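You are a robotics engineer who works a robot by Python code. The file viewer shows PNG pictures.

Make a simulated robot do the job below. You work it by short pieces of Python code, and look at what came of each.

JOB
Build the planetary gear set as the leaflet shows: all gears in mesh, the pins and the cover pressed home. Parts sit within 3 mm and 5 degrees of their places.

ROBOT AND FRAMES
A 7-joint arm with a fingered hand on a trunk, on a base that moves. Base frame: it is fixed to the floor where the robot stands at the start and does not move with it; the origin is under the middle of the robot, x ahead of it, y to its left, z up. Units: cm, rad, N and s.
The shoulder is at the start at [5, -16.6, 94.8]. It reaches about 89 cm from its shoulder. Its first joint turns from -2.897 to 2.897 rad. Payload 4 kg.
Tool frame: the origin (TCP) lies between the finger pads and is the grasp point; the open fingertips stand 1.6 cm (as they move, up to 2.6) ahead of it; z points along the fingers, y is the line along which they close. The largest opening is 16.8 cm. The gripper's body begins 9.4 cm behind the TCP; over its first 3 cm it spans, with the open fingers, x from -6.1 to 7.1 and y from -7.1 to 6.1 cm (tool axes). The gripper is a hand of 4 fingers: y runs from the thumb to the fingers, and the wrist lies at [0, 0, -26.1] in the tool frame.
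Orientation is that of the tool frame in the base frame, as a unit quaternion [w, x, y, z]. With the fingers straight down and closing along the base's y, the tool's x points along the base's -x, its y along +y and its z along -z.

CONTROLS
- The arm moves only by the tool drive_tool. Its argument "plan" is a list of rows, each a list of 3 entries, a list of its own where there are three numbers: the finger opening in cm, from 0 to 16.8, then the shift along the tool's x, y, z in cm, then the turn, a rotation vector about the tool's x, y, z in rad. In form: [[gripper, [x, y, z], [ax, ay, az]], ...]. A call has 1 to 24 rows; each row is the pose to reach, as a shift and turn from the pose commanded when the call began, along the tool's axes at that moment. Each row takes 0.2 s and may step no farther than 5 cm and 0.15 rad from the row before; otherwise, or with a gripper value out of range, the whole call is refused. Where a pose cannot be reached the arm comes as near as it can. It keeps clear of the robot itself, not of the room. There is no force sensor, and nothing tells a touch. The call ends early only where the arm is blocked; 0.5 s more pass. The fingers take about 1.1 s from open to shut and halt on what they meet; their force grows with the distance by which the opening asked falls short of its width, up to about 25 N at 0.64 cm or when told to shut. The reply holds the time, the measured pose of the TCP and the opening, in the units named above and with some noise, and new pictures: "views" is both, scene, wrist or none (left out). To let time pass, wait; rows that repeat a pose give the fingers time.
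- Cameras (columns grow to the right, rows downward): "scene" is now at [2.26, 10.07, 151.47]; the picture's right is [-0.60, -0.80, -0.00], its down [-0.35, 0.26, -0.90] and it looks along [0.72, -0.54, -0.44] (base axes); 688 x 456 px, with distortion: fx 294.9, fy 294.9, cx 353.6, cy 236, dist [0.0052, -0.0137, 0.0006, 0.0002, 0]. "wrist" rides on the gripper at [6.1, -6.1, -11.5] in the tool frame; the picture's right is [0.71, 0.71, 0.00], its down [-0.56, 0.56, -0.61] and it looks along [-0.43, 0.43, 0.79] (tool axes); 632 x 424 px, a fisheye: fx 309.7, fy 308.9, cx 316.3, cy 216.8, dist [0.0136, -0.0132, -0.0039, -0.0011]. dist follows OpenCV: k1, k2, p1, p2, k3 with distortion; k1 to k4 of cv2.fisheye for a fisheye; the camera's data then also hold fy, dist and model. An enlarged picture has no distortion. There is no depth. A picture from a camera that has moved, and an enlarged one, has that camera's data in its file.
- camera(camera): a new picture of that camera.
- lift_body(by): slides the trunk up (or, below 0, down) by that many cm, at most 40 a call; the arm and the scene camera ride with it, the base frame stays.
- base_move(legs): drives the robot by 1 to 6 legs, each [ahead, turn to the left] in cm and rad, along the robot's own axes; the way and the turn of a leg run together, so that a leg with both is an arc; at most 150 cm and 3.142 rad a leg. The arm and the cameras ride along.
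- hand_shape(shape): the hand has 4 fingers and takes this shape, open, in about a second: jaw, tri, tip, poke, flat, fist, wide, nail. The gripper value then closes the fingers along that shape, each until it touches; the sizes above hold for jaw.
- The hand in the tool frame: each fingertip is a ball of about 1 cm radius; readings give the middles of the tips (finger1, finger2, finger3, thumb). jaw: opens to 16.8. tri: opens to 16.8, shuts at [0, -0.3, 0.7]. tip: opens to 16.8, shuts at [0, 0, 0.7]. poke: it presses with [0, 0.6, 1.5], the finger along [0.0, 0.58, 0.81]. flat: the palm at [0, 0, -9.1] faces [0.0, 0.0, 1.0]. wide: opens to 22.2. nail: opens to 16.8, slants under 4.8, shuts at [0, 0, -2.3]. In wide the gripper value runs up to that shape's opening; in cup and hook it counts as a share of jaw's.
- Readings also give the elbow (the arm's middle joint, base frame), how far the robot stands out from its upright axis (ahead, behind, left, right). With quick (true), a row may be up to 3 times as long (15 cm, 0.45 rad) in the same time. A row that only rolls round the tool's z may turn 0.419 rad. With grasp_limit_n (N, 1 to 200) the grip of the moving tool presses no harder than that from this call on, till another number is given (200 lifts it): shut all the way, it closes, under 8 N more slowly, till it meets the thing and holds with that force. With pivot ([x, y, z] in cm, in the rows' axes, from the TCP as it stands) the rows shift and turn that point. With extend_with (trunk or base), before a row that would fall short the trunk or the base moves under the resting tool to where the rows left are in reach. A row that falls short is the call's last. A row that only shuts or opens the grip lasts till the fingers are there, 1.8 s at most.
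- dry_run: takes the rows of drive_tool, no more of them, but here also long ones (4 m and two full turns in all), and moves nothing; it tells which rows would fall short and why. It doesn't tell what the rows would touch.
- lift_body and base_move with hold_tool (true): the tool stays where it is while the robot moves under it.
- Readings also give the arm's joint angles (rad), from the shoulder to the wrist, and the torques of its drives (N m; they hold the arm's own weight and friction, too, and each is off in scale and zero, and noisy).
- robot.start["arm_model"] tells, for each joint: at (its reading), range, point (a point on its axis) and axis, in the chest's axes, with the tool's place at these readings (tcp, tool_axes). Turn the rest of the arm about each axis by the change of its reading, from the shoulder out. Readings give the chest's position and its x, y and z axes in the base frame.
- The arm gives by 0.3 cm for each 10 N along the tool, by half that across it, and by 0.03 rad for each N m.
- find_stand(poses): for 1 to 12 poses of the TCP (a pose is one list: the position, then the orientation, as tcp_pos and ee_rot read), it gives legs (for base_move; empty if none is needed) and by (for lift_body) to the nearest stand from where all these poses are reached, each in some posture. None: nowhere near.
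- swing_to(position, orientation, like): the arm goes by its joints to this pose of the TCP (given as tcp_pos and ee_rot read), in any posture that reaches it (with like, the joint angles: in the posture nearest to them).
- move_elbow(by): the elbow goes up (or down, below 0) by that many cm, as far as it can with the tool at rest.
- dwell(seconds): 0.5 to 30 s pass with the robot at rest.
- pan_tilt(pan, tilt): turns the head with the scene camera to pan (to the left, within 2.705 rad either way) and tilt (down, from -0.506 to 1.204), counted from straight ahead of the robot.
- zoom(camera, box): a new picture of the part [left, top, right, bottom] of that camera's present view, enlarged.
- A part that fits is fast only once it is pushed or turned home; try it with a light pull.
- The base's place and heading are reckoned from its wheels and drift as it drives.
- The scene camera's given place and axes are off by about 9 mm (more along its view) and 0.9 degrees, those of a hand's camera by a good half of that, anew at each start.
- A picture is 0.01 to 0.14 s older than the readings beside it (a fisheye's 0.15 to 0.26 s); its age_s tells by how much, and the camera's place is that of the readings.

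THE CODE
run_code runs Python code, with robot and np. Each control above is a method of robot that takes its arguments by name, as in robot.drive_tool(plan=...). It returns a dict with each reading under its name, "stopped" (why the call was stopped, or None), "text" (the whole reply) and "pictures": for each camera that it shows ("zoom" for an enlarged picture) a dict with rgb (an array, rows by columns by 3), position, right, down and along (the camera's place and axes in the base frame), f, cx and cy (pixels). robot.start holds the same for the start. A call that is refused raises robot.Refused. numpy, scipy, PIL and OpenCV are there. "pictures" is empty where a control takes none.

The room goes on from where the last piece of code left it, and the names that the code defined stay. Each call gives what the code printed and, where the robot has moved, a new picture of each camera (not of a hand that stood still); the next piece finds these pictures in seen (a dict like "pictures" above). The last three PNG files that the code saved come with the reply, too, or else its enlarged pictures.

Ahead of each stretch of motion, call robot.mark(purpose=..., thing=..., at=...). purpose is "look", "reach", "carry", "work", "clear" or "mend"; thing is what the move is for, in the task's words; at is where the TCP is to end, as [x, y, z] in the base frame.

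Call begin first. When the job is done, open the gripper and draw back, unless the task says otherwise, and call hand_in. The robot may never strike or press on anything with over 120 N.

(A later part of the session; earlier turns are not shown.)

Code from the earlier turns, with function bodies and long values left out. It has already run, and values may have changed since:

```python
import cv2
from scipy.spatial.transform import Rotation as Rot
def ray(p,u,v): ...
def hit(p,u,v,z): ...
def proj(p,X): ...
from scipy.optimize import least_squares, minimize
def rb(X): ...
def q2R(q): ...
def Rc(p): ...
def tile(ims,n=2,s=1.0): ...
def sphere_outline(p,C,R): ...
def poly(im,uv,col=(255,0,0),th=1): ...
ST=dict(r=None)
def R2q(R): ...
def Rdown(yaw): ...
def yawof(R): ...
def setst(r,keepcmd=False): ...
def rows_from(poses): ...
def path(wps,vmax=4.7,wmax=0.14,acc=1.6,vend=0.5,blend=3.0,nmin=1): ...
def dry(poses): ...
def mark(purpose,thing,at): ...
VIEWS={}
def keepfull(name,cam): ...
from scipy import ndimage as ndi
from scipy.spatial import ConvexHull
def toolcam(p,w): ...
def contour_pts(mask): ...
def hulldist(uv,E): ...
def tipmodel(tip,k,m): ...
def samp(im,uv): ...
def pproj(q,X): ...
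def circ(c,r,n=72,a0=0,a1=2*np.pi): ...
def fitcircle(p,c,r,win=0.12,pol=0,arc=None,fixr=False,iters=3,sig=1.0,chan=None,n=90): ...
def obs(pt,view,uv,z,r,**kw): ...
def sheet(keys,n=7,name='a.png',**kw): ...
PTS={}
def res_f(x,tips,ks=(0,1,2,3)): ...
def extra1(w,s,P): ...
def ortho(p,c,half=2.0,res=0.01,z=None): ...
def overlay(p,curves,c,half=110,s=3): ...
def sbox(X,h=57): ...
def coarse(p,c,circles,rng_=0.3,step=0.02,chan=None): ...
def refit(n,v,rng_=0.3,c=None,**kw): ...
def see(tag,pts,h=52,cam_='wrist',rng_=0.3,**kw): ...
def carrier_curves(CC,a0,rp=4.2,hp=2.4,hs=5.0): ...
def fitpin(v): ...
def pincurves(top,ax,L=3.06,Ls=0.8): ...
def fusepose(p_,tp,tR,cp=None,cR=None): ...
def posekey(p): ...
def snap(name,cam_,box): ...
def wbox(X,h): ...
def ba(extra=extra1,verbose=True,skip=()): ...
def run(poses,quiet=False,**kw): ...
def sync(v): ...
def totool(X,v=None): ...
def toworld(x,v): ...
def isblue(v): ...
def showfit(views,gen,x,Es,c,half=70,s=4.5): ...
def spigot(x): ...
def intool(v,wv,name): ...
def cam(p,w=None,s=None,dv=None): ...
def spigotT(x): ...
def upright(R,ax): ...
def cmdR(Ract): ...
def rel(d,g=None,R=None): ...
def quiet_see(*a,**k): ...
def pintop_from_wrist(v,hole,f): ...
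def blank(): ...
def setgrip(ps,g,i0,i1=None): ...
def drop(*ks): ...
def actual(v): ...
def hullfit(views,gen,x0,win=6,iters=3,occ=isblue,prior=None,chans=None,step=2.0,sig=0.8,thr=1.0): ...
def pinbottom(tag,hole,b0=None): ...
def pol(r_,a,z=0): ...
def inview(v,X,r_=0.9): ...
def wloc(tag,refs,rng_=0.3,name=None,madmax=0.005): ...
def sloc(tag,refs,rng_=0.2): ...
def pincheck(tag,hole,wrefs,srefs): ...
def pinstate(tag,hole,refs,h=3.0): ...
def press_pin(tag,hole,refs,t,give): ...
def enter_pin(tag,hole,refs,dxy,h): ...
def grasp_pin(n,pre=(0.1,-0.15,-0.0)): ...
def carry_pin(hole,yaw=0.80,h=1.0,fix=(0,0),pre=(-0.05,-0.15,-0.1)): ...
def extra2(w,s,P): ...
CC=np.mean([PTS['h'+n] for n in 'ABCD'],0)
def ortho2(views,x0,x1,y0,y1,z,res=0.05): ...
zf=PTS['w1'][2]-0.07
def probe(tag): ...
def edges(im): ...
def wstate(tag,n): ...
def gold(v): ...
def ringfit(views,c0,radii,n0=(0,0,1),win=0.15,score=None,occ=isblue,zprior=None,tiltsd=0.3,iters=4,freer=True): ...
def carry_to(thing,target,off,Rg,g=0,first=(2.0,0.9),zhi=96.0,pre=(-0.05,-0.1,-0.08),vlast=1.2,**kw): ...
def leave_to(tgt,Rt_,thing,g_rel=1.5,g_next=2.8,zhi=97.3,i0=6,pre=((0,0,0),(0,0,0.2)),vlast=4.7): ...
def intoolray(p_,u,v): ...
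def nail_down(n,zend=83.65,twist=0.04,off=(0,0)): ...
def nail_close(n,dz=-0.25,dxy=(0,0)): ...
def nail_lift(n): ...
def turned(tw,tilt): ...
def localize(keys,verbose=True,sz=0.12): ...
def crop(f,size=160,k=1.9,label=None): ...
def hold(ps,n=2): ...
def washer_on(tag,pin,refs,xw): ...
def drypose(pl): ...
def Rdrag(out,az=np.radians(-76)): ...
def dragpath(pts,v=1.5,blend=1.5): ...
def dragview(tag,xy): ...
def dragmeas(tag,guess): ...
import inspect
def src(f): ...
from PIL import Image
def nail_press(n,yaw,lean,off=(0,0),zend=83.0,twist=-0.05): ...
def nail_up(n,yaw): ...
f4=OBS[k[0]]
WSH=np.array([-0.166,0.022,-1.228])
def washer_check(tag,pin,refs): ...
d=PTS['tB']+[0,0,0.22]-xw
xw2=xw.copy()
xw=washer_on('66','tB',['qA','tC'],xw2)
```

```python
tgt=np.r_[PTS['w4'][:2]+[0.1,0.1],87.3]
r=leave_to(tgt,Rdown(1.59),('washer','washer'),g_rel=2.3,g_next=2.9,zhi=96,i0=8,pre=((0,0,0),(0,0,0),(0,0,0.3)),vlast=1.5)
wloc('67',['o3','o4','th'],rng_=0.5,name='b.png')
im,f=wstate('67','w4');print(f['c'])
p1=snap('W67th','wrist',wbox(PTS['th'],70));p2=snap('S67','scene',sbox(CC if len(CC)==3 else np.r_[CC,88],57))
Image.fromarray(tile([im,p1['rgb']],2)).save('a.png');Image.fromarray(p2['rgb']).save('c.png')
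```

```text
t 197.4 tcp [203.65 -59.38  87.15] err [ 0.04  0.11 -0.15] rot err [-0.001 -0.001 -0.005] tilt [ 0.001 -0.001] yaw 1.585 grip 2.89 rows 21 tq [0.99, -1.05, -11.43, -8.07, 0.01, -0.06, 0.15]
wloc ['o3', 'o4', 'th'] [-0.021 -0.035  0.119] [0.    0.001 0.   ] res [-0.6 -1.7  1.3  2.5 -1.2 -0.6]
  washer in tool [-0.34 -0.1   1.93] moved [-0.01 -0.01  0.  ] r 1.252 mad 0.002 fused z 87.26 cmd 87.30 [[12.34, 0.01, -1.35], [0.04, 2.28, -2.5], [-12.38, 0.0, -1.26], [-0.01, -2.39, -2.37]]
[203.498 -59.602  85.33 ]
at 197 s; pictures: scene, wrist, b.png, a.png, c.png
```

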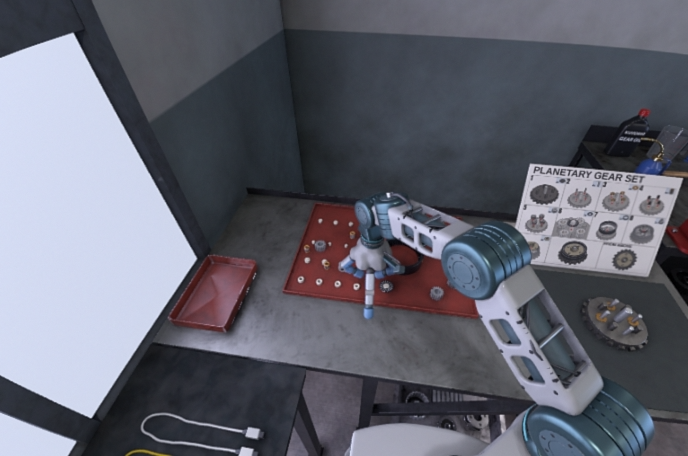

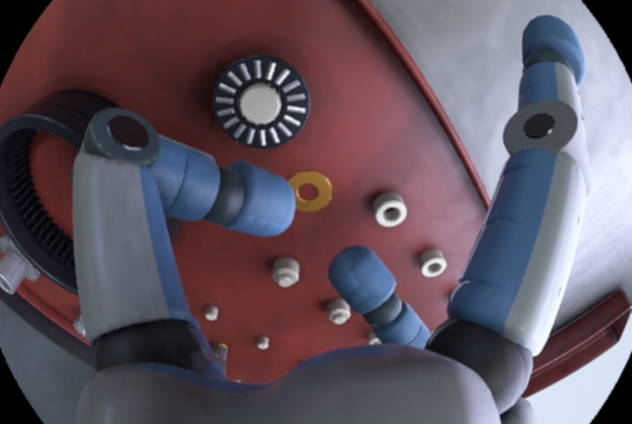

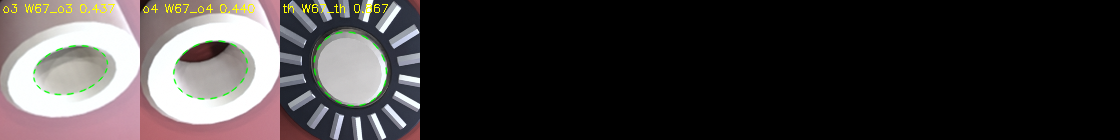

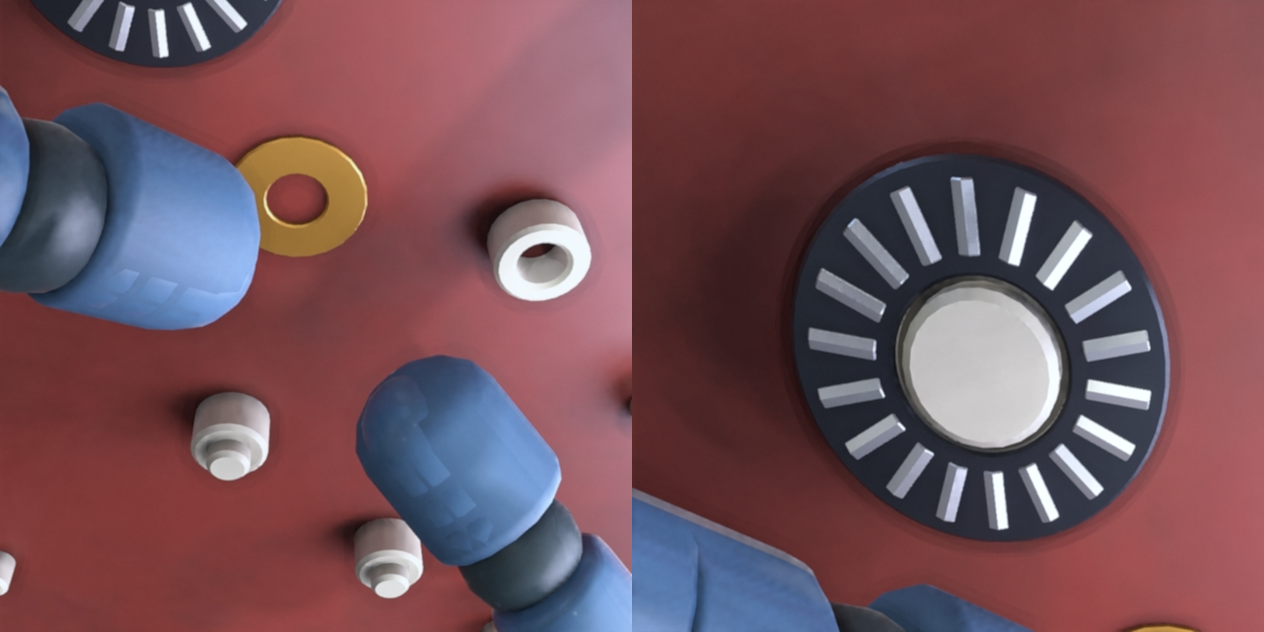

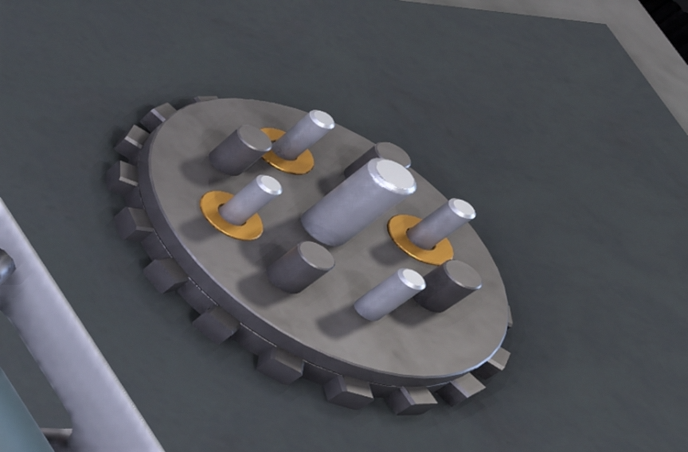

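```python
actual('W67_o3')
q=cam(VIEWS['W67']);
def hitx(v,u_,v_,x0=0):
    q=cam(VIEWS[v]);o,d=ray(q,u_,v_);o=q['TR'].T@(o-q['TP']);d=q['TR'].T@d;return o+d*(x0-o[0])/d[0]
for uv in [(50,205),(165,215),(255,215)]: print(hitx('W67',*uv))
for z in (86.0,86.1,86.2):
    f_=fitcircle(VIEWS['W67th'],np.r_[PTS['th'][:2],z],2.05,win=0.2) if False else None
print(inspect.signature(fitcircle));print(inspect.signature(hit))
for uv in [(795-632,330),(1168-632,365),(950-632,154),(1010-632,541)]:
    X=hit(cam(VIEWS['W67th']),*uv,86.1);print(X,np.linalg.norm(X[:2]-PTS['th'][:2]))
```

```text
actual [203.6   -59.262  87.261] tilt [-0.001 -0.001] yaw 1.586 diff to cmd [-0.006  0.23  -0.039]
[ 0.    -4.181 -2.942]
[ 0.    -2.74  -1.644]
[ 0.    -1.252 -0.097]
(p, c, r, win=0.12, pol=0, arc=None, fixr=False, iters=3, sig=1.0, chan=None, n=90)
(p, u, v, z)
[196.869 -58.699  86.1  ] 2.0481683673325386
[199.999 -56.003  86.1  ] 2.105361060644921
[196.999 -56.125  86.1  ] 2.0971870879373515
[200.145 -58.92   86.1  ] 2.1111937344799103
at 197 s; pictures: none, as the robot has not moved
```

```python
PTS['w4']=f['c'].copy()
r=nail_press('w4',1.548,-0.019,off=np.array([0.27,0.1]),twist=0.05,zend=83.05)
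wloc('68',['o3','o4'],rng_=0.6,name='b.png')
im,f=wstate('68','w4');Image.fromarray(im).save('a.png');print(f['c'])
```

```text
t 200.1 tcp [203.89 -59.95  84.13] err [ 0.12 -0.45  1.08] rot err [ 0.008 -0.003 -0.019] tilt [ 0.003 -0.011] yaw 1.579 grip 2.89 rows 11 tq [-0.45, -0.87, -2.89, -0.77, -0.52, -0.28, -0.33]
wloc ['o4'] [ 0.04  -0.007  0.078] [ 0. -0. -0.] res [0. 0.]
  washer in tool [ 0.21 -0.39 -1.26] moved [ 0.03 -0.01  0.  ] r 1.246 mad 0.003 fused z 84.08 cmd 83.05 [[12.87, -0.01, -1.8], [0.04, 2.28, -2.5], [-13.02, 0.03, -1.91], [-0.01, -2.3, -2.4]]
[203.531 -59.607  85.33 ]
at 200 s; pictures: scene, wrist, b.png, a.png
```

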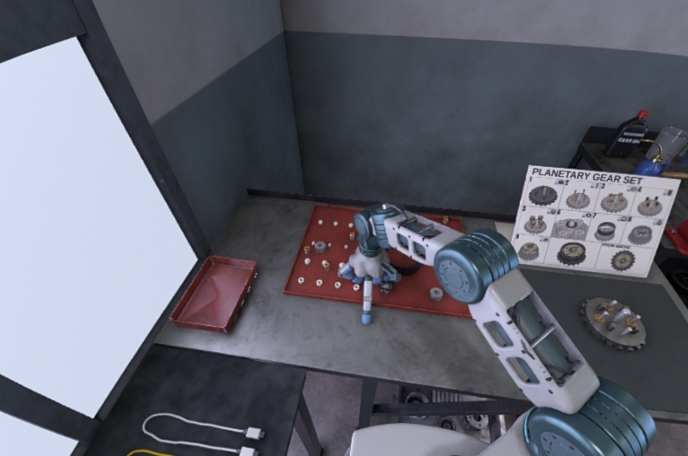

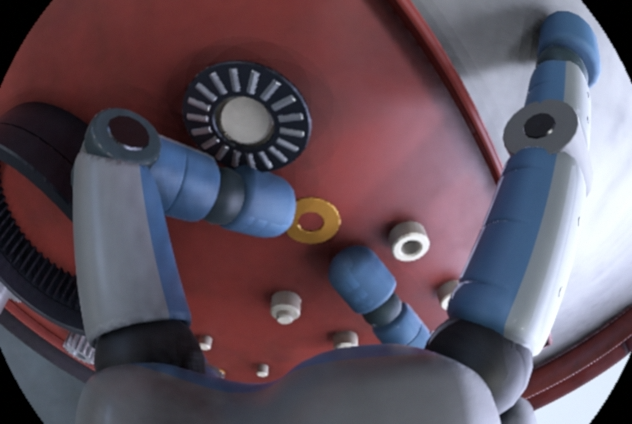

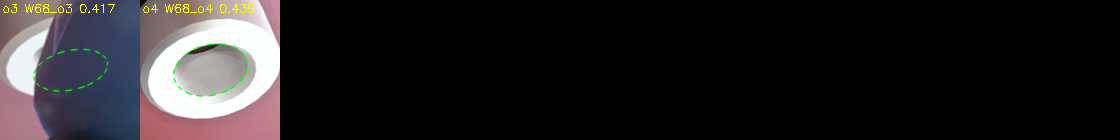

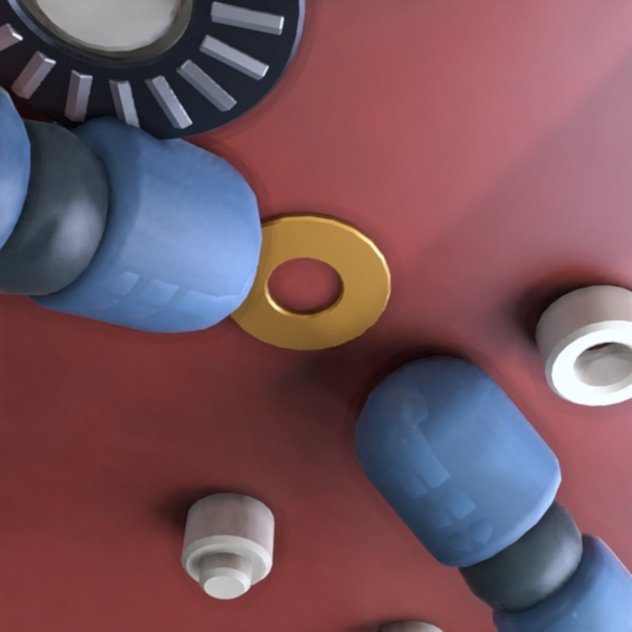

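```python
r=nail_close('w4',0,(0,0.1))
im,f=wstate('69','w4');Image.fromarray(im).save('a.png')
```

```text
t 201.3 tcp [204.   -59.95  83.95] err [ 0.23 -0.55  0.9 ] rot err [-0.001 -0.006 -0.016] tilt [ 0.006 -0.02 ] yaw 1.582 grip 1.64 rows 3 tq [-0.47, -1.21, -3.4, -0.89, -0.71, 0.55, -0.24]
[[13.02, -0.04, -1.9], [0.04, 1.71, -2.41], [-13.02, 0.03, -1.91], [-0.01, -1.66, -2.41]]
  washer in tool [ 0.3  -0.04 -1.41] moved [0.44 0.03 0.  ] r 1.231 mad 0.002 fused z 83.93 cmd 83.05 [[13.02, -0.04, -1.9], [0.04, 1.71, -2.41], [-13.02, 0.03, -1.91], [-0.01, -1.66, -2.41]]
at 201 s; pictures: scene, wrist, a.png
```

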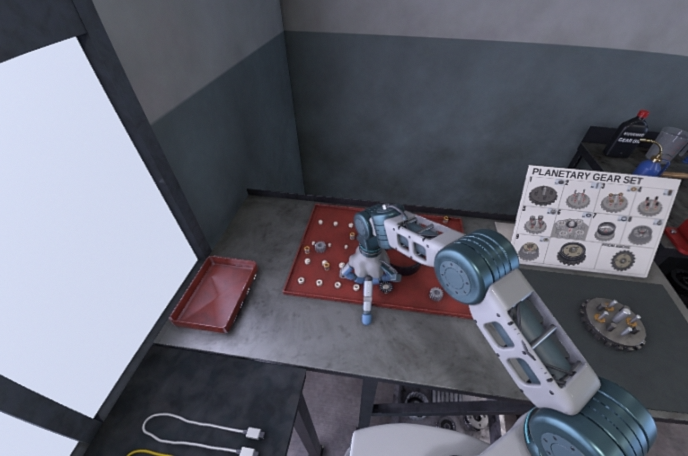

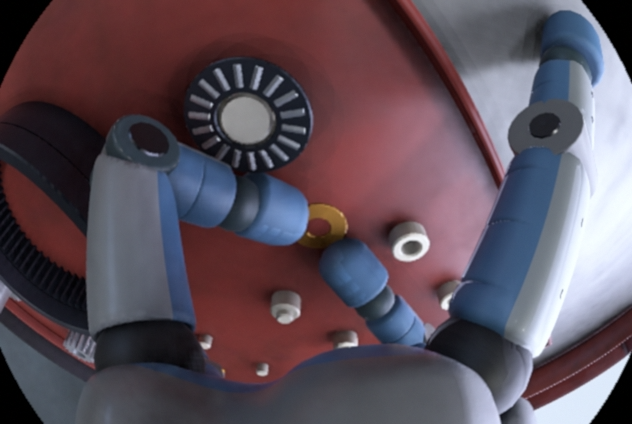

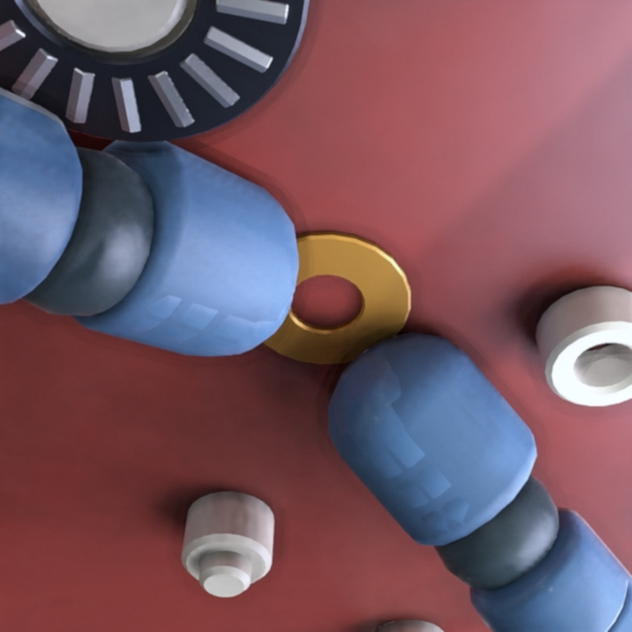

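```python
def nail_up(n,yaw,dxy=(0,0)):
    mark('carry','washer',np.r_[ST['cp'][:2]+dxy,87.0]);R0=ST['cR'];p0=ST['cp'].copy();R1=Rdown(yaw);rv=Rot.from_matrix(R1@R0.T).as_rotvec()
    ps=[(p0+np.r_[np.array(dxy)*min(1,i/1.5),0.8*i],Rot.from_rotvec(rv*max(0,i-2)/3).as_matrix()@R0,0) for i in range(1,6)]
    r=run(hold(ps));print(r['fingertips']);return r
r=nail_up('w4',1.58,(0.2,-0.45))
v='W70';snap(v,'wrist',[240,160,400,320])
x,im=ringfit([v],toworld(np.array([0.2,0.03,-1.23]),v),[(1.25,1),(0.52,-1)],zprior=0.05,win=0.25);print(totool(x[:3],v),x[3:]);Image.fromarray(im).save('a.png')
```

```text
t 203.2 tcp [203.97 -60.22  86.83] err [ 0.   -0.37 -0.22] rot err [-0.004  0.001  0.002] tilt [-0.001 -0.004] yaw 1.582 grip 1.74 rows 7 tq [0.61, -0.62, -11.37, -8.5, 0.07, -0.02, 0.15]
[[10.58, 0.02, 0.13], [0.04, 1.71, -2.41], [-10.64, 0.04, 0.11], [-0.01, -1.66, -2.41]]
[ 0.179  0.086 -1.233] [0.    0.019 1.264 0.514]
at 203 s; pictures: scene, wrist, a.png
```

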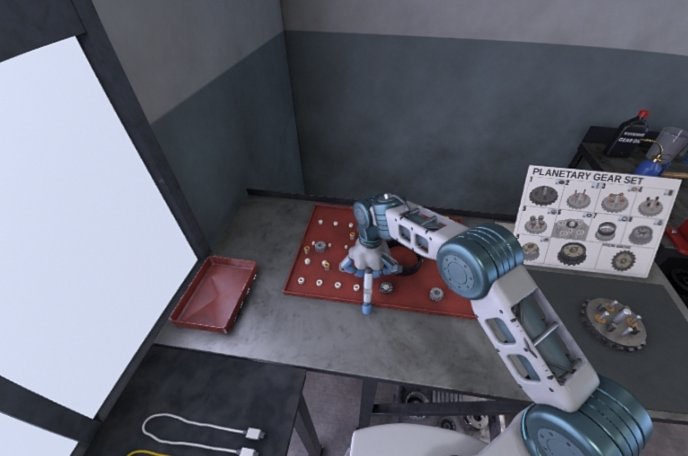

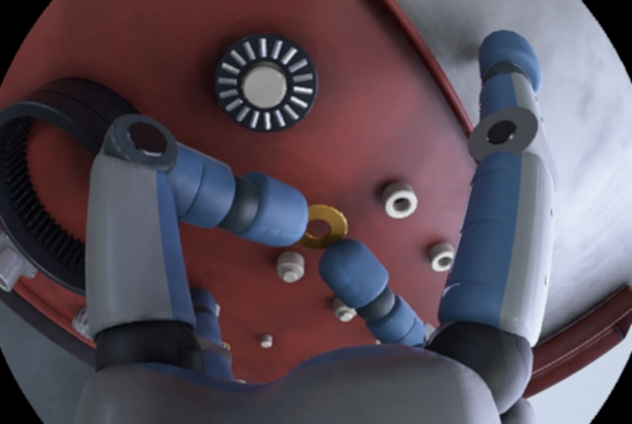

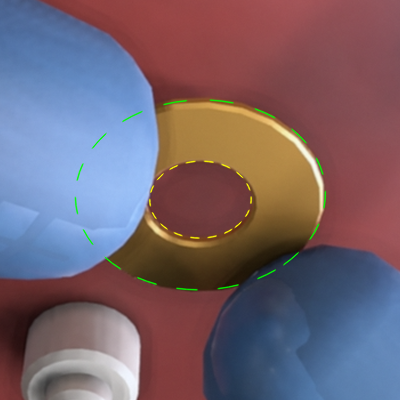

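```python
WSH=np.array([0.179,0.086,-1.23])
r=carry_to('washer',PTS['tA']+[0,0,0.65],WSH,Rdown(0.70),first=(1.5,1.5),pre=(0,0.1,-0.03))
xw=washer_check('71','tA',['qA','sh','tD','qD','tC'])
```

```text
t 208.0 tcp [138.06 -46.69  89.5 ] err [-0.11 -0.15 -0.14] rot err [-0.005  0.007  0.002] tilt [-0.007 -0.005] yaw 0.702 grip 1.73 rows 23 tq [0.99, -1.11, -11.51, -8.25, 0.1, -0.15, 0.17]
wloc ['qA', 'sh', 'tD', 'tC'] [-0.011  0.035  0.013] [ 0. -0.  0.] res [-0.1 -0.1 -0.4  1.  -0.2 -0.4  0.8 -0.6]
actual [138.125 -46.662  89.482] tilt [-0.006 -0.004] yaw 0.703 diff to cmd [-0.042 -0.118 -0.153]
washer in tool [ 0.142  0.091 -1.23 ] tilt [0.    0.007] radii [1.263 0.521] rel to pin [-0.06  -0.04   0.466]
at 208 s; pictures: scene, wrist, b.png, a.png
```

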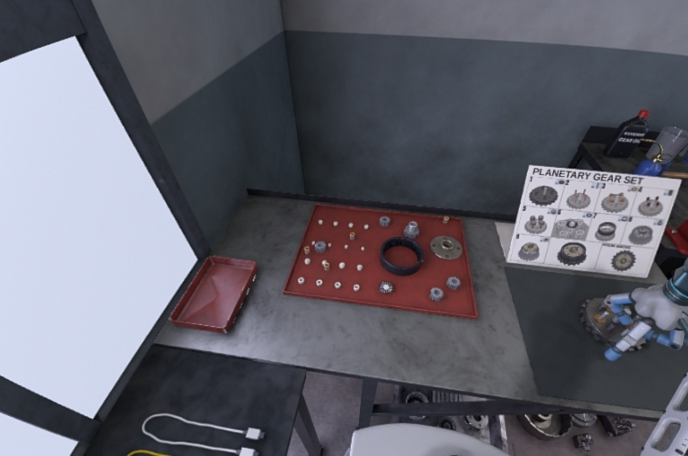

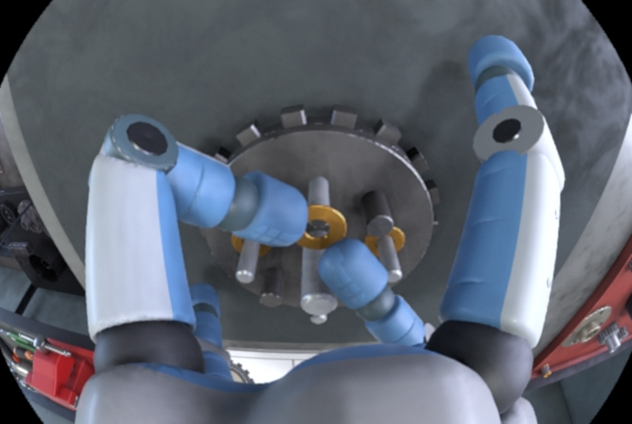

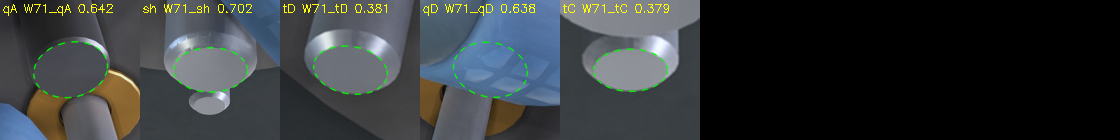

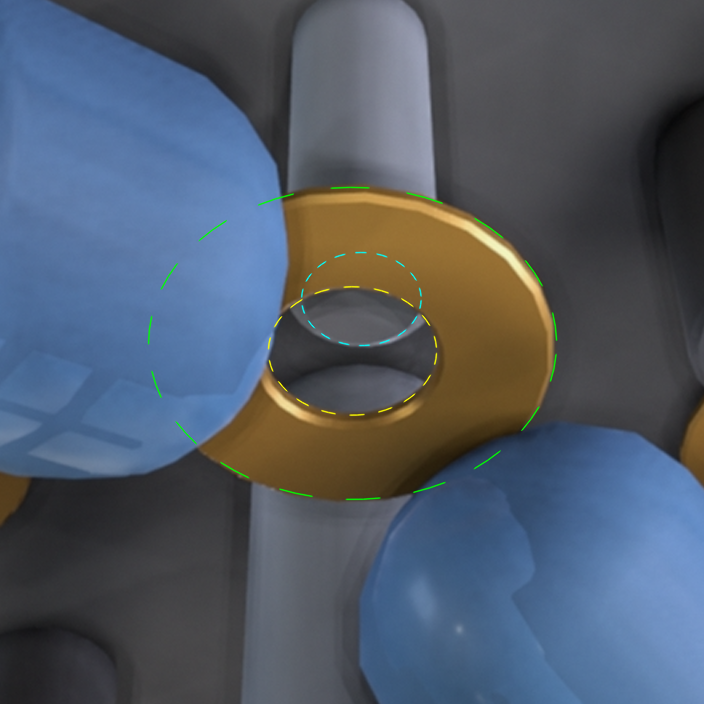

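```python
xw=washer_on('72','tA',['qA','sh','tD','tB'],xw)
```

```text
t 209.0 tcp [138.29 -46.65  88.6 ] err [ 0.11 -0.03  0.13] rot err [-0.005  0.007  0.002] tilt [-0.007 -0.005] yaw 0.702 grip 1.67 rows 4 tq [0.49, -0.64, -11.45, -8.34, 0.0, -0.13, 0.15]
wloc ['qA', 'sh', 'tD', 'tB'] [-0.102 -0.026  0.215] [-0. -0. -0.] res [-0.5 -0.3 -0.2  0.7  0.2 -0.6  0.4  0.3]
actual [138.198 -46.637  88.755] tilt [-0.006 -0.006] yaw 0.703 diff to cmd [ 0.013 -0.016  0.288]
washer in tool [ 0.106  0.143 -1.23 ] tilt [0.003 0.01 ] radii [1.273 0.538] rel to pin [ 0.02  -0.077 -0.262]
at 209 s; pictures: scene, wrist, b.png, a.png
```

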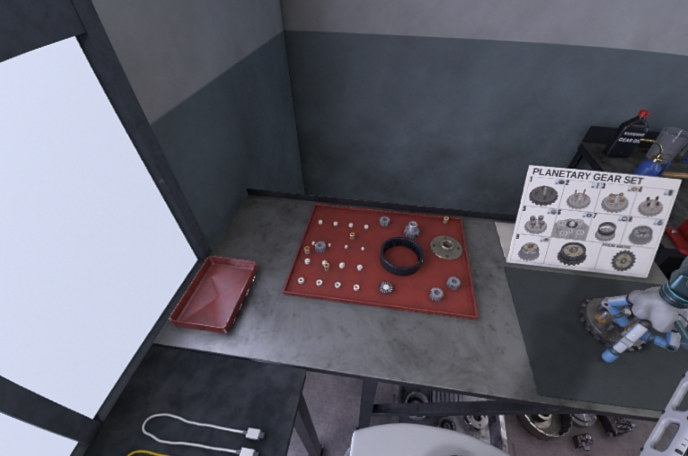

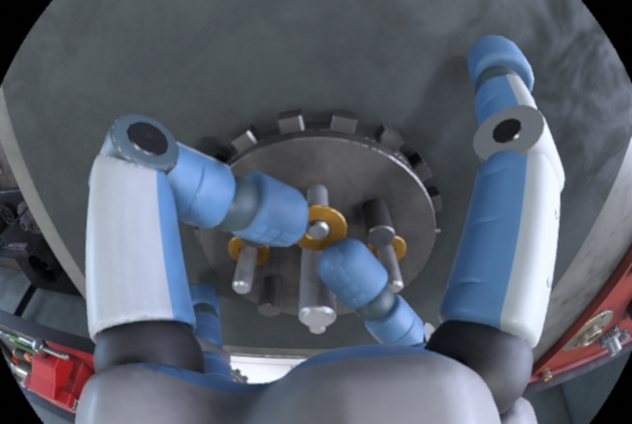

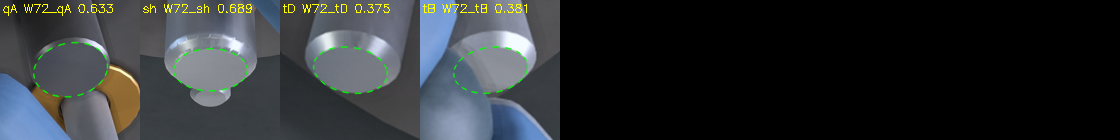

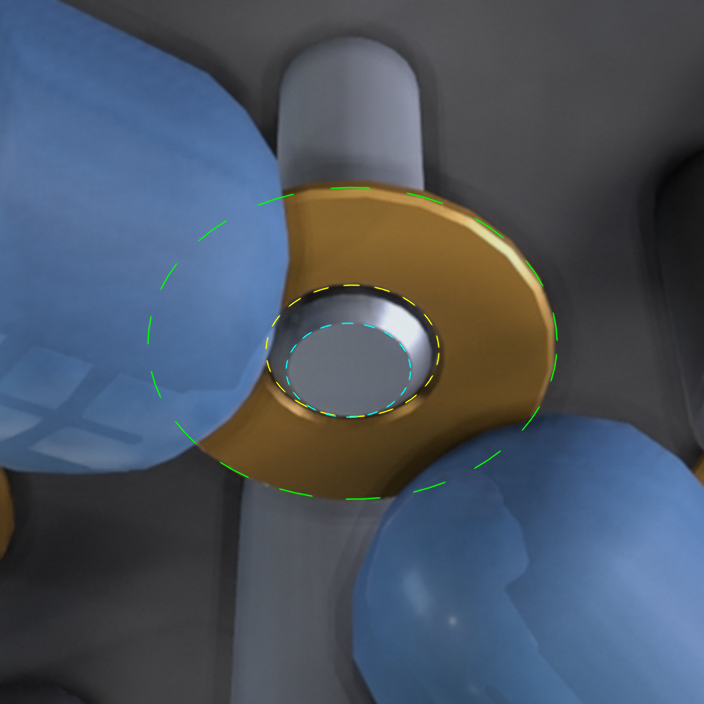

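```python
sloc('73',['o1','o2','o3','o4','g1','g2'],rng_=0.3)
B0={'b1':(216.5,-63.8),'b2':(223.7,-70.1),'b3':(209.6,-77.3),'b4':(176.6,-88.2)}
ims=[]
for n,xy in B0.items():
    p=snap('S73'+n,'scene',sbox(np.r_[xy,86.3],40))
    X=np.r_[xy,zf];ims.append(overlay(p,[circ(X,0.8),circ(X+[0,0,2],0.8)],X+[0,0,1],130,1.5))
Image.fromarray(tile(ims,4)).save('a.png')
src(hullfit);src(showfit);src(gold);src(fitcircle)
```

```text
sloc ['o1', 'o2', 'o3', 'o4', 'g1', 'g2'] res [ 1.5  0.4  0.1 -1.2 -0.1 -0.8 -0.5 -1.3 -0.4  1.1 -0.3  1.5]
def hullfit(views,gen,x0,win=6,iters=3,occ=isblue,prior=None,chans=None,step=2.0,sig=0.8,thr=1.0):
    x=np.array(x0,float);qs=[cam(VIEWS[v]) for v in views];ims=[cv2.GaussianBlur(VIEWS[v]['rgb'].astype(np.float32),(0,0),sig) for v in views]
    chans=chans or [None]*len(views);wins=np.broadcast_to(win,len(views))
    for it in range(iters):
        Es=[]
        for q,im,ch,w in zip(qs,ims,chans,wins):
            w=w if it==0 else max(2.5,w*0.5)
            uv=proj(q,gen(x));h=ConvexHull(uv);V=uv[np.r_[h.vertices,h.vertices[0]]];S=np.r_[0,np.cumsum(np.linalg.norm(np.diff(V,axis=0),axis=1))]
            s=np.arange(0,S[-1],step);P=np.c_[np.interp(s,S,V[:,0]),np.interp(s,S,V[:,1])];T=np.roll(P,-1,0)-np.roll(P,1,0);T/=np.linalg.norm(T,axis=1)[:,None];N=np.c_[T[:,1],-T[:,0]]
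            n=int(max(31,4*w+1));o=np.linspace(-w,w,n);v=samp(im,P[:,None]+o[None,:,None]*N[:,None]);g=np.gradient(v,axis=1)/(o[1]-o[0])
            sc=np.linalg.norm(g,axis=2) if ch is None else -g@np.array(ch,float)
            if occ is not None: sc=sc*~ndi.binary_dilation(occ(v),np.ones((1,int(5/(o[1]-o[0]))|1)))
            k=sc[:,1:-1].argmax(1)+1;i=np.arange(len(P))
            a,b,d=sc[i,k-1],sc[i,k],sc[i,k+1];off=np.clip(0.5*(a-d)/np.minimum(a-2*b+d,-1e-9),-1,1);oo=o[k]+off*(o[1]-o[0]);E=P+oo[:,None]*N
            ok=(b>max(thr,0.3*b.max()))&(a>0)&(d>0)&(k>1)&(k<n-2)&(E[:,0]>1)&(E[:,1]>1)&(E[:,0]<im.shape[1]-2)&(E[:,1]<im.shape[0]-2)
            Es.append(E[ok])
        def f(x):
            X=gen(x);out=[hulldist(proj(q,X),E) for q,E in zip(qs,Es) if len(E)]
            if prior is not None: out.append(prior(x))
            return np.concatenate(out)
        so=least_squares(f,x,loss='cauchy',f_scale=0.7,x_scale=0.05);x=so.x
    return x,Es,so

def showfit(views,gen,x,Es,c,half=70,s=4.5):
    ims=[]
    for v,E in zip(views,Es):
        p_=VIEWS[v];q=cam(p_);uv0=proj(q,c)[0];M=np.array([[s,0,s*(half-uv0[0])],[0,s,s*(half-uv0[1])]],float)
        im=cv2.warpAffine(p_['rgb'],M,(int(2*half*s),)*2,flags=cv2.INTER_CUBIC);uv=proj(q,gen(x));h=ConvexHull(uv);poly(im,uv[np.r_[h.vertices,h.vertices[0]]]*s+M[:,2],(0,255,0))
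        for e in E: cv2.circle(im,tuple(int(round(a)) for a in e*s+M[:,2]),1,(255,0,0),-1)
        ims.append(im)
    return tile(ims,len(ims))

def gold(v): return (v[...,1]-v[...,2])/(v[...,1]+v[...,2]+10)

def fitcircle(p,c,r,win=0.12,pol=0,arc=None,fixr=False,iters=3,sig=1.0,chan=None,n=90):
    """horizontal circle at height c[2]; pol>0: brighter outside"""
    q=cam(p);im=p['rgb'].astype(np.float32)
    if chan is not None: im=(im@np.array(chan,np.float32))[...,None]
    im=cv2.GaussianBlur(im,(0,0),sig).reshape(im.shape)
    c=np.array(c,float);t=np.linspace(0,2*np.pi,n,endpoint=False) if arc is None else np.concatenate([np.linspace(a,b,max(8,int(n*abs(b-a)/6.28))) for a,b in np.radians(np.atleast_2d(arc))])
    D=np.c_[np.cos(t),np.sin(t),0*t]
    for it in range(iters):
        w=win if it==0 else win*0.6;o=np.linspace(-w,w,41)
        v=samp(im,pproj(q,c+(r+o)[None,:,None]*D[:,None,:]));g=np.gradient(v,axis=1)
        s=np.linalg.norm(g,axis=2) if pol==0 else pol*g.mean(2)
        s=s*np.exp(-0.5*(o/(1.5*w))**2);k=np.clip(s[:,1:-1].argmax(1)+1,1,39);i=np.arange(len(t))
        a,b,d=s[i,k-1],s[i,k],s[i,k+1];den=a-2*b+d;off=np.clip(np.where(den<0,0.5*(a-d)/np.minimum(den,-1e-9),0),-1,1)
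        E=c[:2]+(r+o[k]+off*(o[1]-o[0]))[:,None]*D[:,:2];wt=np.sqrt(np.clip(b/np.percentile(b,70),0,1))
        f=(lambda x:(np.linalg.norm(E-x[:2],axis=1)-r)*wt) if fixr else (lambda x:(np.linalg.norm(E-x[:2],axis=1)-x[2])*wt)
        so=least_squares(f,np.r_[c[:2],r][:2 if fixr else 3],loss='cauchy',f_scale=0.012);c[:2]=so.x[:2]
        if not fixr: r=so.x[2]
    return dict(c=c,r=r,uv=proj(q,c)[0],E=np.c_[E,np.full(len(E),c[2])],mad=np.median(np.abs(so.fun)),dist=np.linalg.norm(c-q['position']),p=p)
at 209 s; pictures: a.png
```

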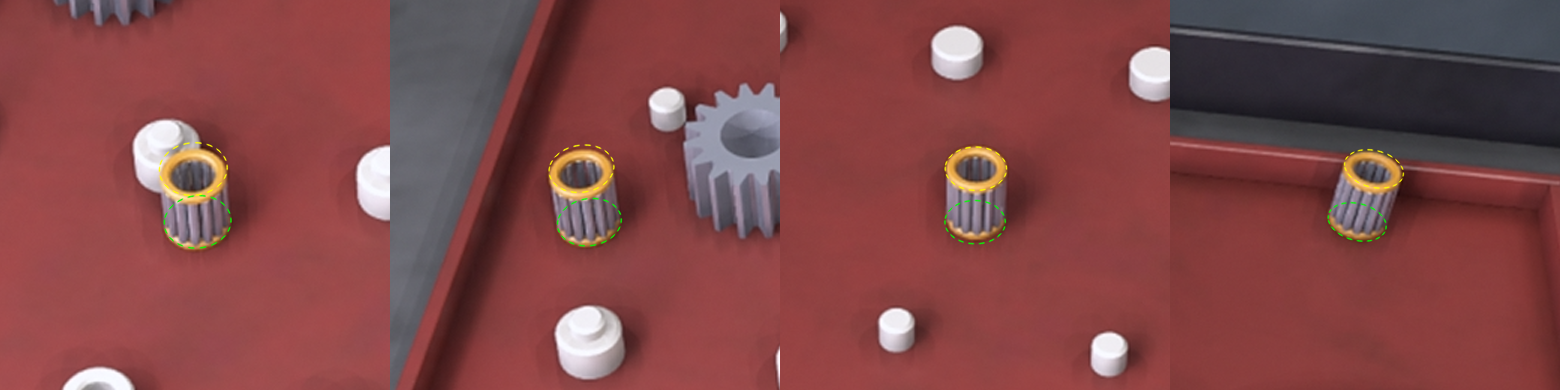

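```python
def cyl(x,z0=None): 
    z0=zf if z0 is None else z0
    return np.r_[circ([x[0],x[1],z0+0.06],x[3]),circ([x[0],x[1],z0+x[2]-0.06],x[3]),circ([x[0],x[1],z0],x[3]-0.06),circ([x[0],x[1],z0+x[2]],x[3]-0.06)]
BE={};ims=[]
for n,xy in B0.items():
    x,Es,so=hullfit(['S73'+n],cyl,[*xy,1.9,0.8],win=5,chans=[(-0.5,1,0)] if n!='b1' else [(0,1,-0.6)],occ=None,step=1.5,thr=0.5,prior=lambda x:[(x[2]-1.9)/0.05])
    BE[n]=x;print(n,x,np.median(abs(so.fun)));ims.append(showfit(['S73'+n],cyl,x,Es,np.r_[xy,86.3],50,3.8))
Image.fromarray(tile(ims,4)).save('a.png')
ims=[]
for xy in [(217.5,-65.4),(223.0,-65.8),(222.3,-73.7)]:
    p=snap('Speg','scene',sbox(np.r_[xy,86.3],40));X=np.r_[xy,zf]
    ims.append(overlay(p,[circ(X,0.85),circ(X+[0,0,0.9],0.85),circ(X+[0,0,1.4],0.45)],X+[0,0,1],60,3))
Image.fromarray(tile(ims,3)).save('b.png')
```

```text
b1 [216.491 -63.673   2.019   0.768] 0.24632681407564405
b2 [223.714 -70.056   1.937   0.782] 0.20501663885641008
b3 [209.596 -77.423   1.95    0.779] 0.2434304920576551
b4 [176.602 -88.23    1.932   0.791] 0.20966389422970622
at 209 s; pictures: a.png, b.png
```

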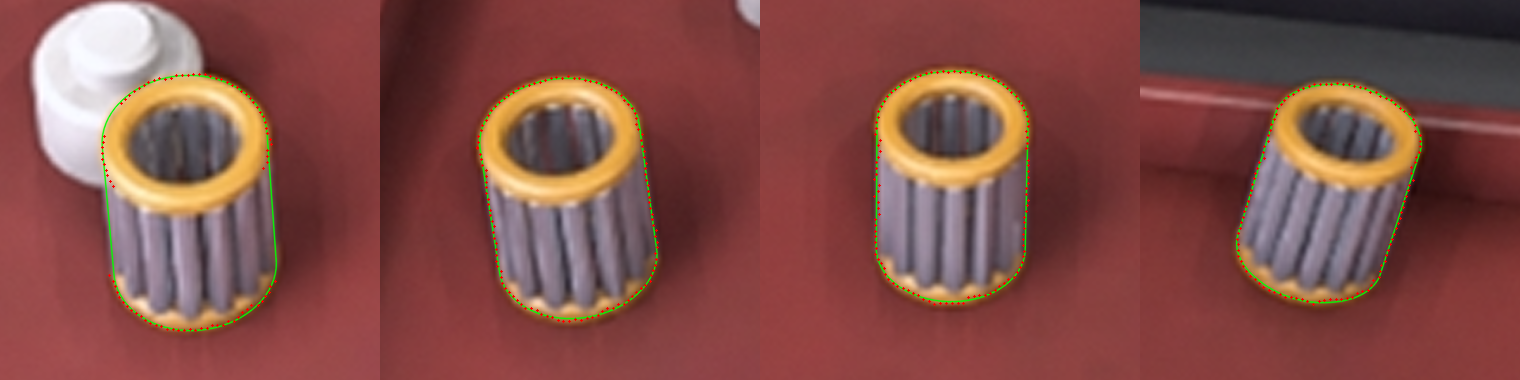

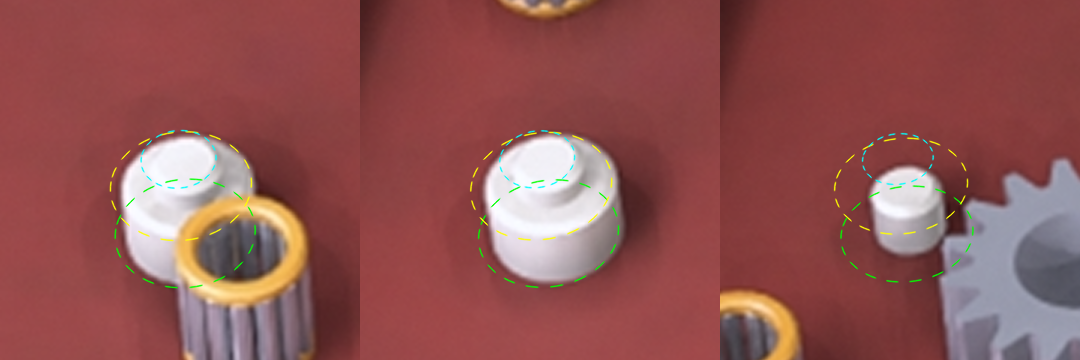

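```python
p0=ST['cp'].copy();top=p0+[3,-0.5,7.5];mark('clear','washer',top)
r=run([rel(d_,2.3) for d_ in ((0,0,0),(0,0,0),(0,0,0.4))],quiet=True)
r=run(path([(p0+[0,0,4.5],None,2.3),(top,None,2.3)],blend=2))
mark('reach','needle bearing',[216.5,-63.7,89.4])
r=robot.hand_shape(shape='tip');ST['g']=16.8;setst(r,True);print(r['fingertips'],r['grip_width'])
print(robot.dry_run(plan=rows_from([(np.array([216.5,-63.7,96]),Rdown(1.57),2.8),(np.array([216.5,-63.7,87.4]),Rdown(1.57),2.8),(np.array([138.3,-46.6,96]),Rdown(1.49),2.8)]))['text'])
p=snap('W74','wrist',wbox(np.r_[CC[:2],87.3],110));Image.fromarray(p['rgb']).save('a.png')
```

```text
t 211.8 tcp [141.12 -47.13  96.18] err [-0.08  0.01 -0.07] rot err [-0.005  0.007  0.002] tilt [-0.007 -0.005] yaw 0.702 grip 2.3 rows 4 tq [0.14, -0.01, -10.66, -9.04, -0.07, 0.1, 0.2]
[[12.33, -0.01, -1.29], [0.01, 9.2, 0.67], [-12.38, 0.02, -1.32], [-0.03, -9.35, 0.71]] 16.76
every row is in reach
fingertips at the last pose, as now bent (base frame): [[139.3, -34.3, 97.1], [147.5, -47.4, 95.1], [137.4, -59.1, 97.2], [129.1, -46.0, 95.2]]
at 213 s; pictures: scene, wrist, a.png
```

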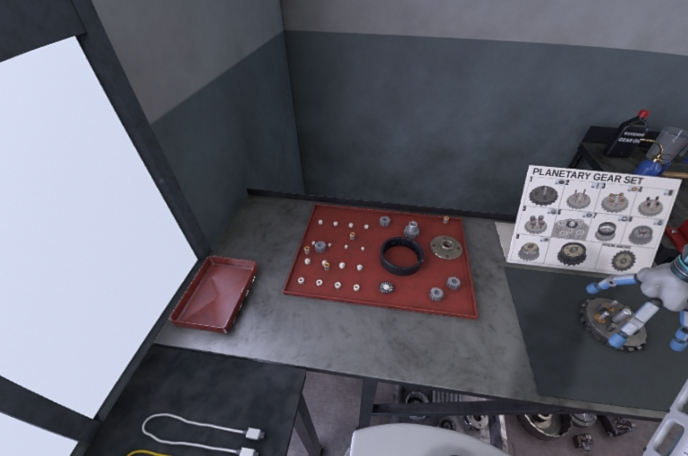

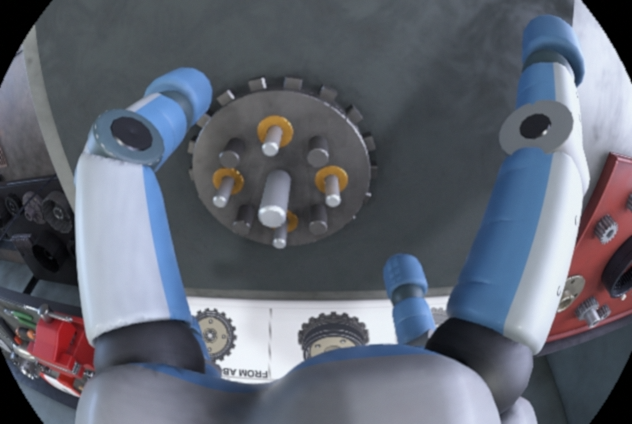

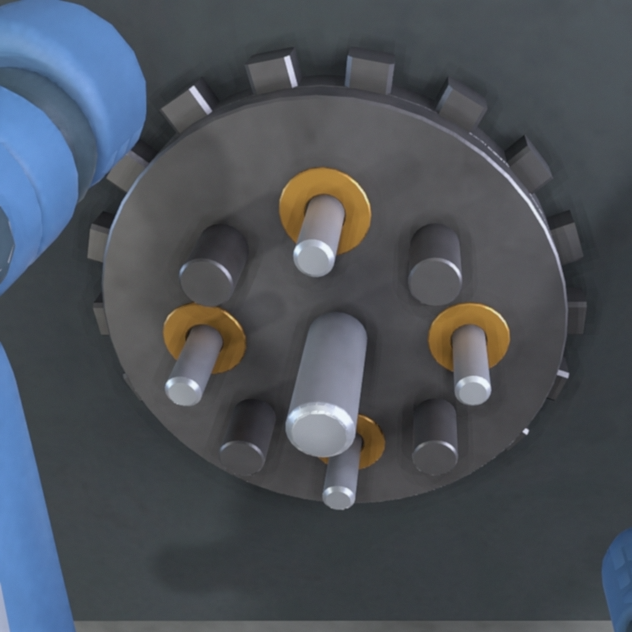

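```python
wloc('74',['tA','tB','tD','qA','qD','sh'],madmax=0.009)
for n in 'ABD':
    v='W74'+n;snap(v,'wrist',wbox(np.r_[PTS['t'+n][:2],87.4],40));x,im=ringfit([v],np.r_[PTS['t'+n][:2],87.4],[(1.245,1)],zprior=0.02,win=0.15);print(n,(x[:3]-np.r_[PTS['t'+n][:2],87.265]).round(2),x[3:].round(3))
BH=1.95
BP={'b1':np.array([216.49,-63.72]),'b2':np.array([223.71,-70.06]),'b3':np.array([209.6,-77.42]),'b4':np.array([176.6,-88.23])}
tgt=np.r_[BP['b1'],89.6];mark('reach','needle bearing',tgt);Rt=Rdown(1.6)
ps=path([(np.r_[tgt[:2],96.5],Rt,16.8),(tgt,Rt,16.8,3)],blend=5)
r=run(hold(setgrip(ps,2.8,1)),grasp_limit_n=7);print(r['fingertips'])
wloc('75',['o1','o2','o3','o4'],rng_=0.5,name='b.png')
p=snap('W75','wrist',wbox(np.r_[BP['b1'],86.3],70));X=np.r_[BP['b1'],zf]
Image.fromarray(overlay(p,[circ(X,0.79),circ(X+[0,0,BH],0.79)],X+[0,0,1],300,1.2)).save('a.png')
```

```text
wloc ['tA', 'tB', 'tD', 'qA', 'qD', 'sh'] [ 0.012 -0.029  0.021] [-0. -0. -0.] res [-0.4  0.1 -0.1  0.4  0.  -0.   0.1  0.3 -0.1 -0.4  0.5 -0.4]
A [-0.01  0.04  0.14] [-0.006  0.022  1.249]
B [-0.02  0.03  0.14] [-0.019  0.005  1.25 ]
D [-0.02  0.03  0.14] [-0.024  0.028  1.246]
t 217.3 tcp [216.71 -63.88  89.29] err [ 0.22 -0.16 -0.31] rot err [-0.004  0.001  0.002] tilt [-0.001 -0.004] yaw 1.602 grip 2.68 rows 23 tq [1.09, -1.11, -12.34, -8.47, -0.09, -0.1, 0.19]
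[[12.33, -0.01, -1.29], [-0.02, 2.34, 0.68], [-12.38, 0.02, -1.32], [0.0, -2.28, 0.71]]
wloc ['o1', 'o2'] [-0.018  0.055  0.008] [ 0.    -0.     0.001] res [ 0.8 -0.4 -0.8  0.4]
at 217 s; pictures: scene, wrist, b.png, a.png
```

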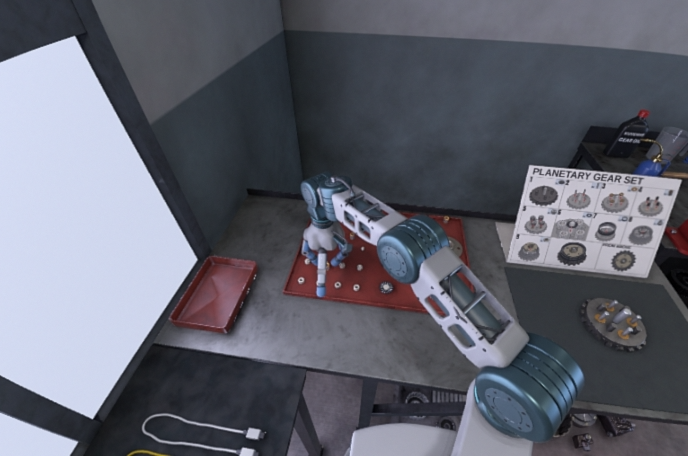

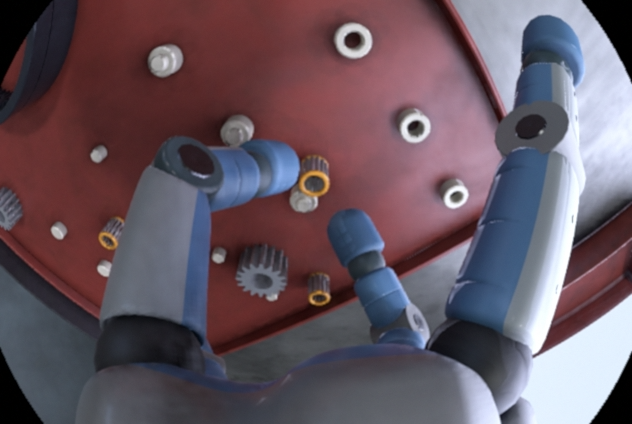

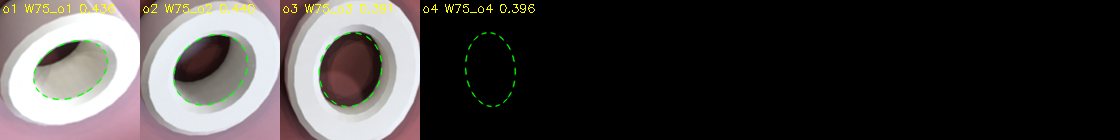

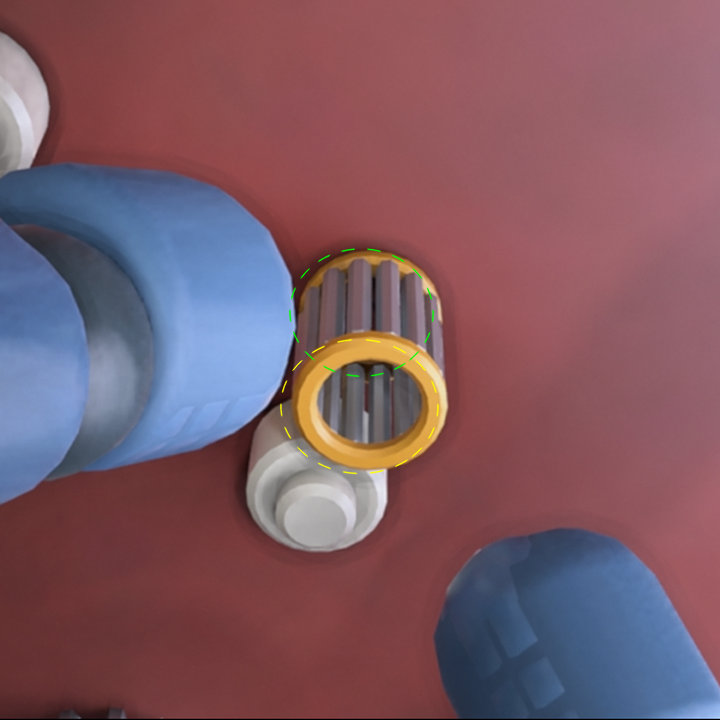

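```python
def mhullfit(views,gens,x0,win=6,iters=3,occ=isblue,prior=None,score=None,step=2.0,sig=0.9,thr=1.0):
    x=np.array(x0,float);qs=[cam(VIEWS[v]) for v in views];ims=[cv2.GaussianBlur(VIEWS[v]['rgb'].astype(np.float32),(0,0),sig) for v in views]
    score=score or (lambda v:gold(v)*200);wins=np.broadcast_to(win,len(views))
    for it in range(iters):
        Es=[]
        for vi,(q,im,w) in enumerate(zip(qs,ims,wins)):
            w=w if it<iters-2 else max(2.5,w*0.4)
            for gi,gen in enumerate(gens):
                uv=proj(q,gen(x));h=ConvexHull(uv);V=uv[np.r_[h.vertices,h.vertices[0]]];S=np.r_[0,np.cumsum(np.linalg.norm(np.diff(V,axis=0),axis=1))]
                s=np.arange(0,S[-1],step);P=np.c_[np.interp(s,S,V[:,0]),np.interp(s,S,V[:,1])];T=np.roll(P,-1,0)-np.roll(P,1,0);T/=np.linalg.norm(T,axis=1)[:,None];N=np.c_[T[:,1],-T[:,0]]
                n=int(max(31,4*w+1));o=np.linspace(-w,w,n);v=samp(im,P[:,None]+o[None,:,None]*N[:,None]);S_=score(v);sc=-np.gradient(S_,axis=1)/(o[1]-o[0])
                if occ is not None: sc=sc*~ndi.binary_dilation(occ(v),np.ones((1,int(6/(o[1]-o[0]))|1)))
                k=sc[:,1:-1].argmax(1)+1;i=np.arange(len(P))
                a,b,d=sc[i,k-1],sc[i,k],sc[i,k+1];off=np.clip(0.5*(a-d)/np.minimum(a-2*b+d,-1e-9),-1,1);oo=o[k]+off*(o[1]-o[0]);E=P+oo[:,None]*N
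                ok=(b>max(thr,0.3*b.max()))&(a>0)&(d>0)&(k>1)&(k<n-2)&(E[:,0]>1)&(E[:,1]>1)&(E[:,0]<im.shape[1]-2)&(E[:,1]<im.shape[0]-2)
                if ok.sum()>3: Es.append((vi,gi,E[ok]))
        def f(x):
            out=[hulldist(proj(qs[vi],gens[gi](x)),E)*0.5 for vi,gi,E in Es]
            if prior is not None: out.append(np.array(prior(x),float))
            return np.concatenate(out)
        so=least_squares(f,x,loss='cauchy',f_scale=0.7,x_scale=0.05);x=so.x
    return x,Es,so
def mshow(views,gens,x,Es,c,hcm=1.8,size=400,extra=[]):
    ims=[]
    for vi,v in enumerate(views):
        p_=VIEWS[v];q=cam(p_);uv0=proj(q,c)[0];half=hcm*q['f']/np.linalg.norm(c-q['position']);s=size/2/half;M=np.array([[s,0,s*(half-uv0[0])],[0,s,s*(half-uv0[1])]],float)
        im=cv2.warpAffine(p_['rgb'],M,(size,size),flags=cv2.INTER_CUBIC)
        for gen in gens:
            uv=proj(q,gen(x));h=ConvexHull(uv);poly(im,uv[np.r_[h.vertices,h.vertices[0]]]*s+M[:,2],(0,255,0))
        for cv_ in extra: poly(im,proj(q,cv_)*s+M[:,2],(0,255,255))
        for a,b,E in Es:
            if a==vi:
                for e in E: cv2.circle(im,tuple(int(round(a_)) for a_ in e*s+M[:,2]),1,(255,0,0),-1)
        ims.append(im)
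    return tile(ims,len(ims))
BG=dict(ro=0.77,t=0.18,h=1.92,c=0.05)
def bring(x,top,G=None):
    G=G or BG;R=Rot.from_rotvec([x[3],x[4],0]).as_matrix();z0=G['h']/2-G['t'] if top else -G['h']/2
    P=np.concatenate([circ([0,0,z0+dz],G['ro']-dr,40) for dr,dz in ((G['c'],0),(0,G['c']),(0,G['t']-G['c']),(G['c'],G['t']))]);return x[:3]+P@R.T
GG=lambda x:dict(ro=x[2],t=x[3],h=x[4],c=0.05)
gens=[lambda x,t=t:bring(np.r_[x[0],x[1],zf+x[4]/2,0,0],t,GG(x)) for t in (1,0)]
vs=['W75','S73b1']
x,Es,so=mhullfit(vs,gens,[216.55,-63.65,0.77,0.18,1.92],win=[9,3],iters=4);print(x,np.median(abs(so.fun)))
Image.fromarray(mshow(vs,gens,x,Es,np.r_[x[:2],86.25],size=600)).save('a.png')
```

```text
[216.554 -63.627   0.795   0.158   1.952] 0.3305892585804777
at 217 s; pictures: a.png
```

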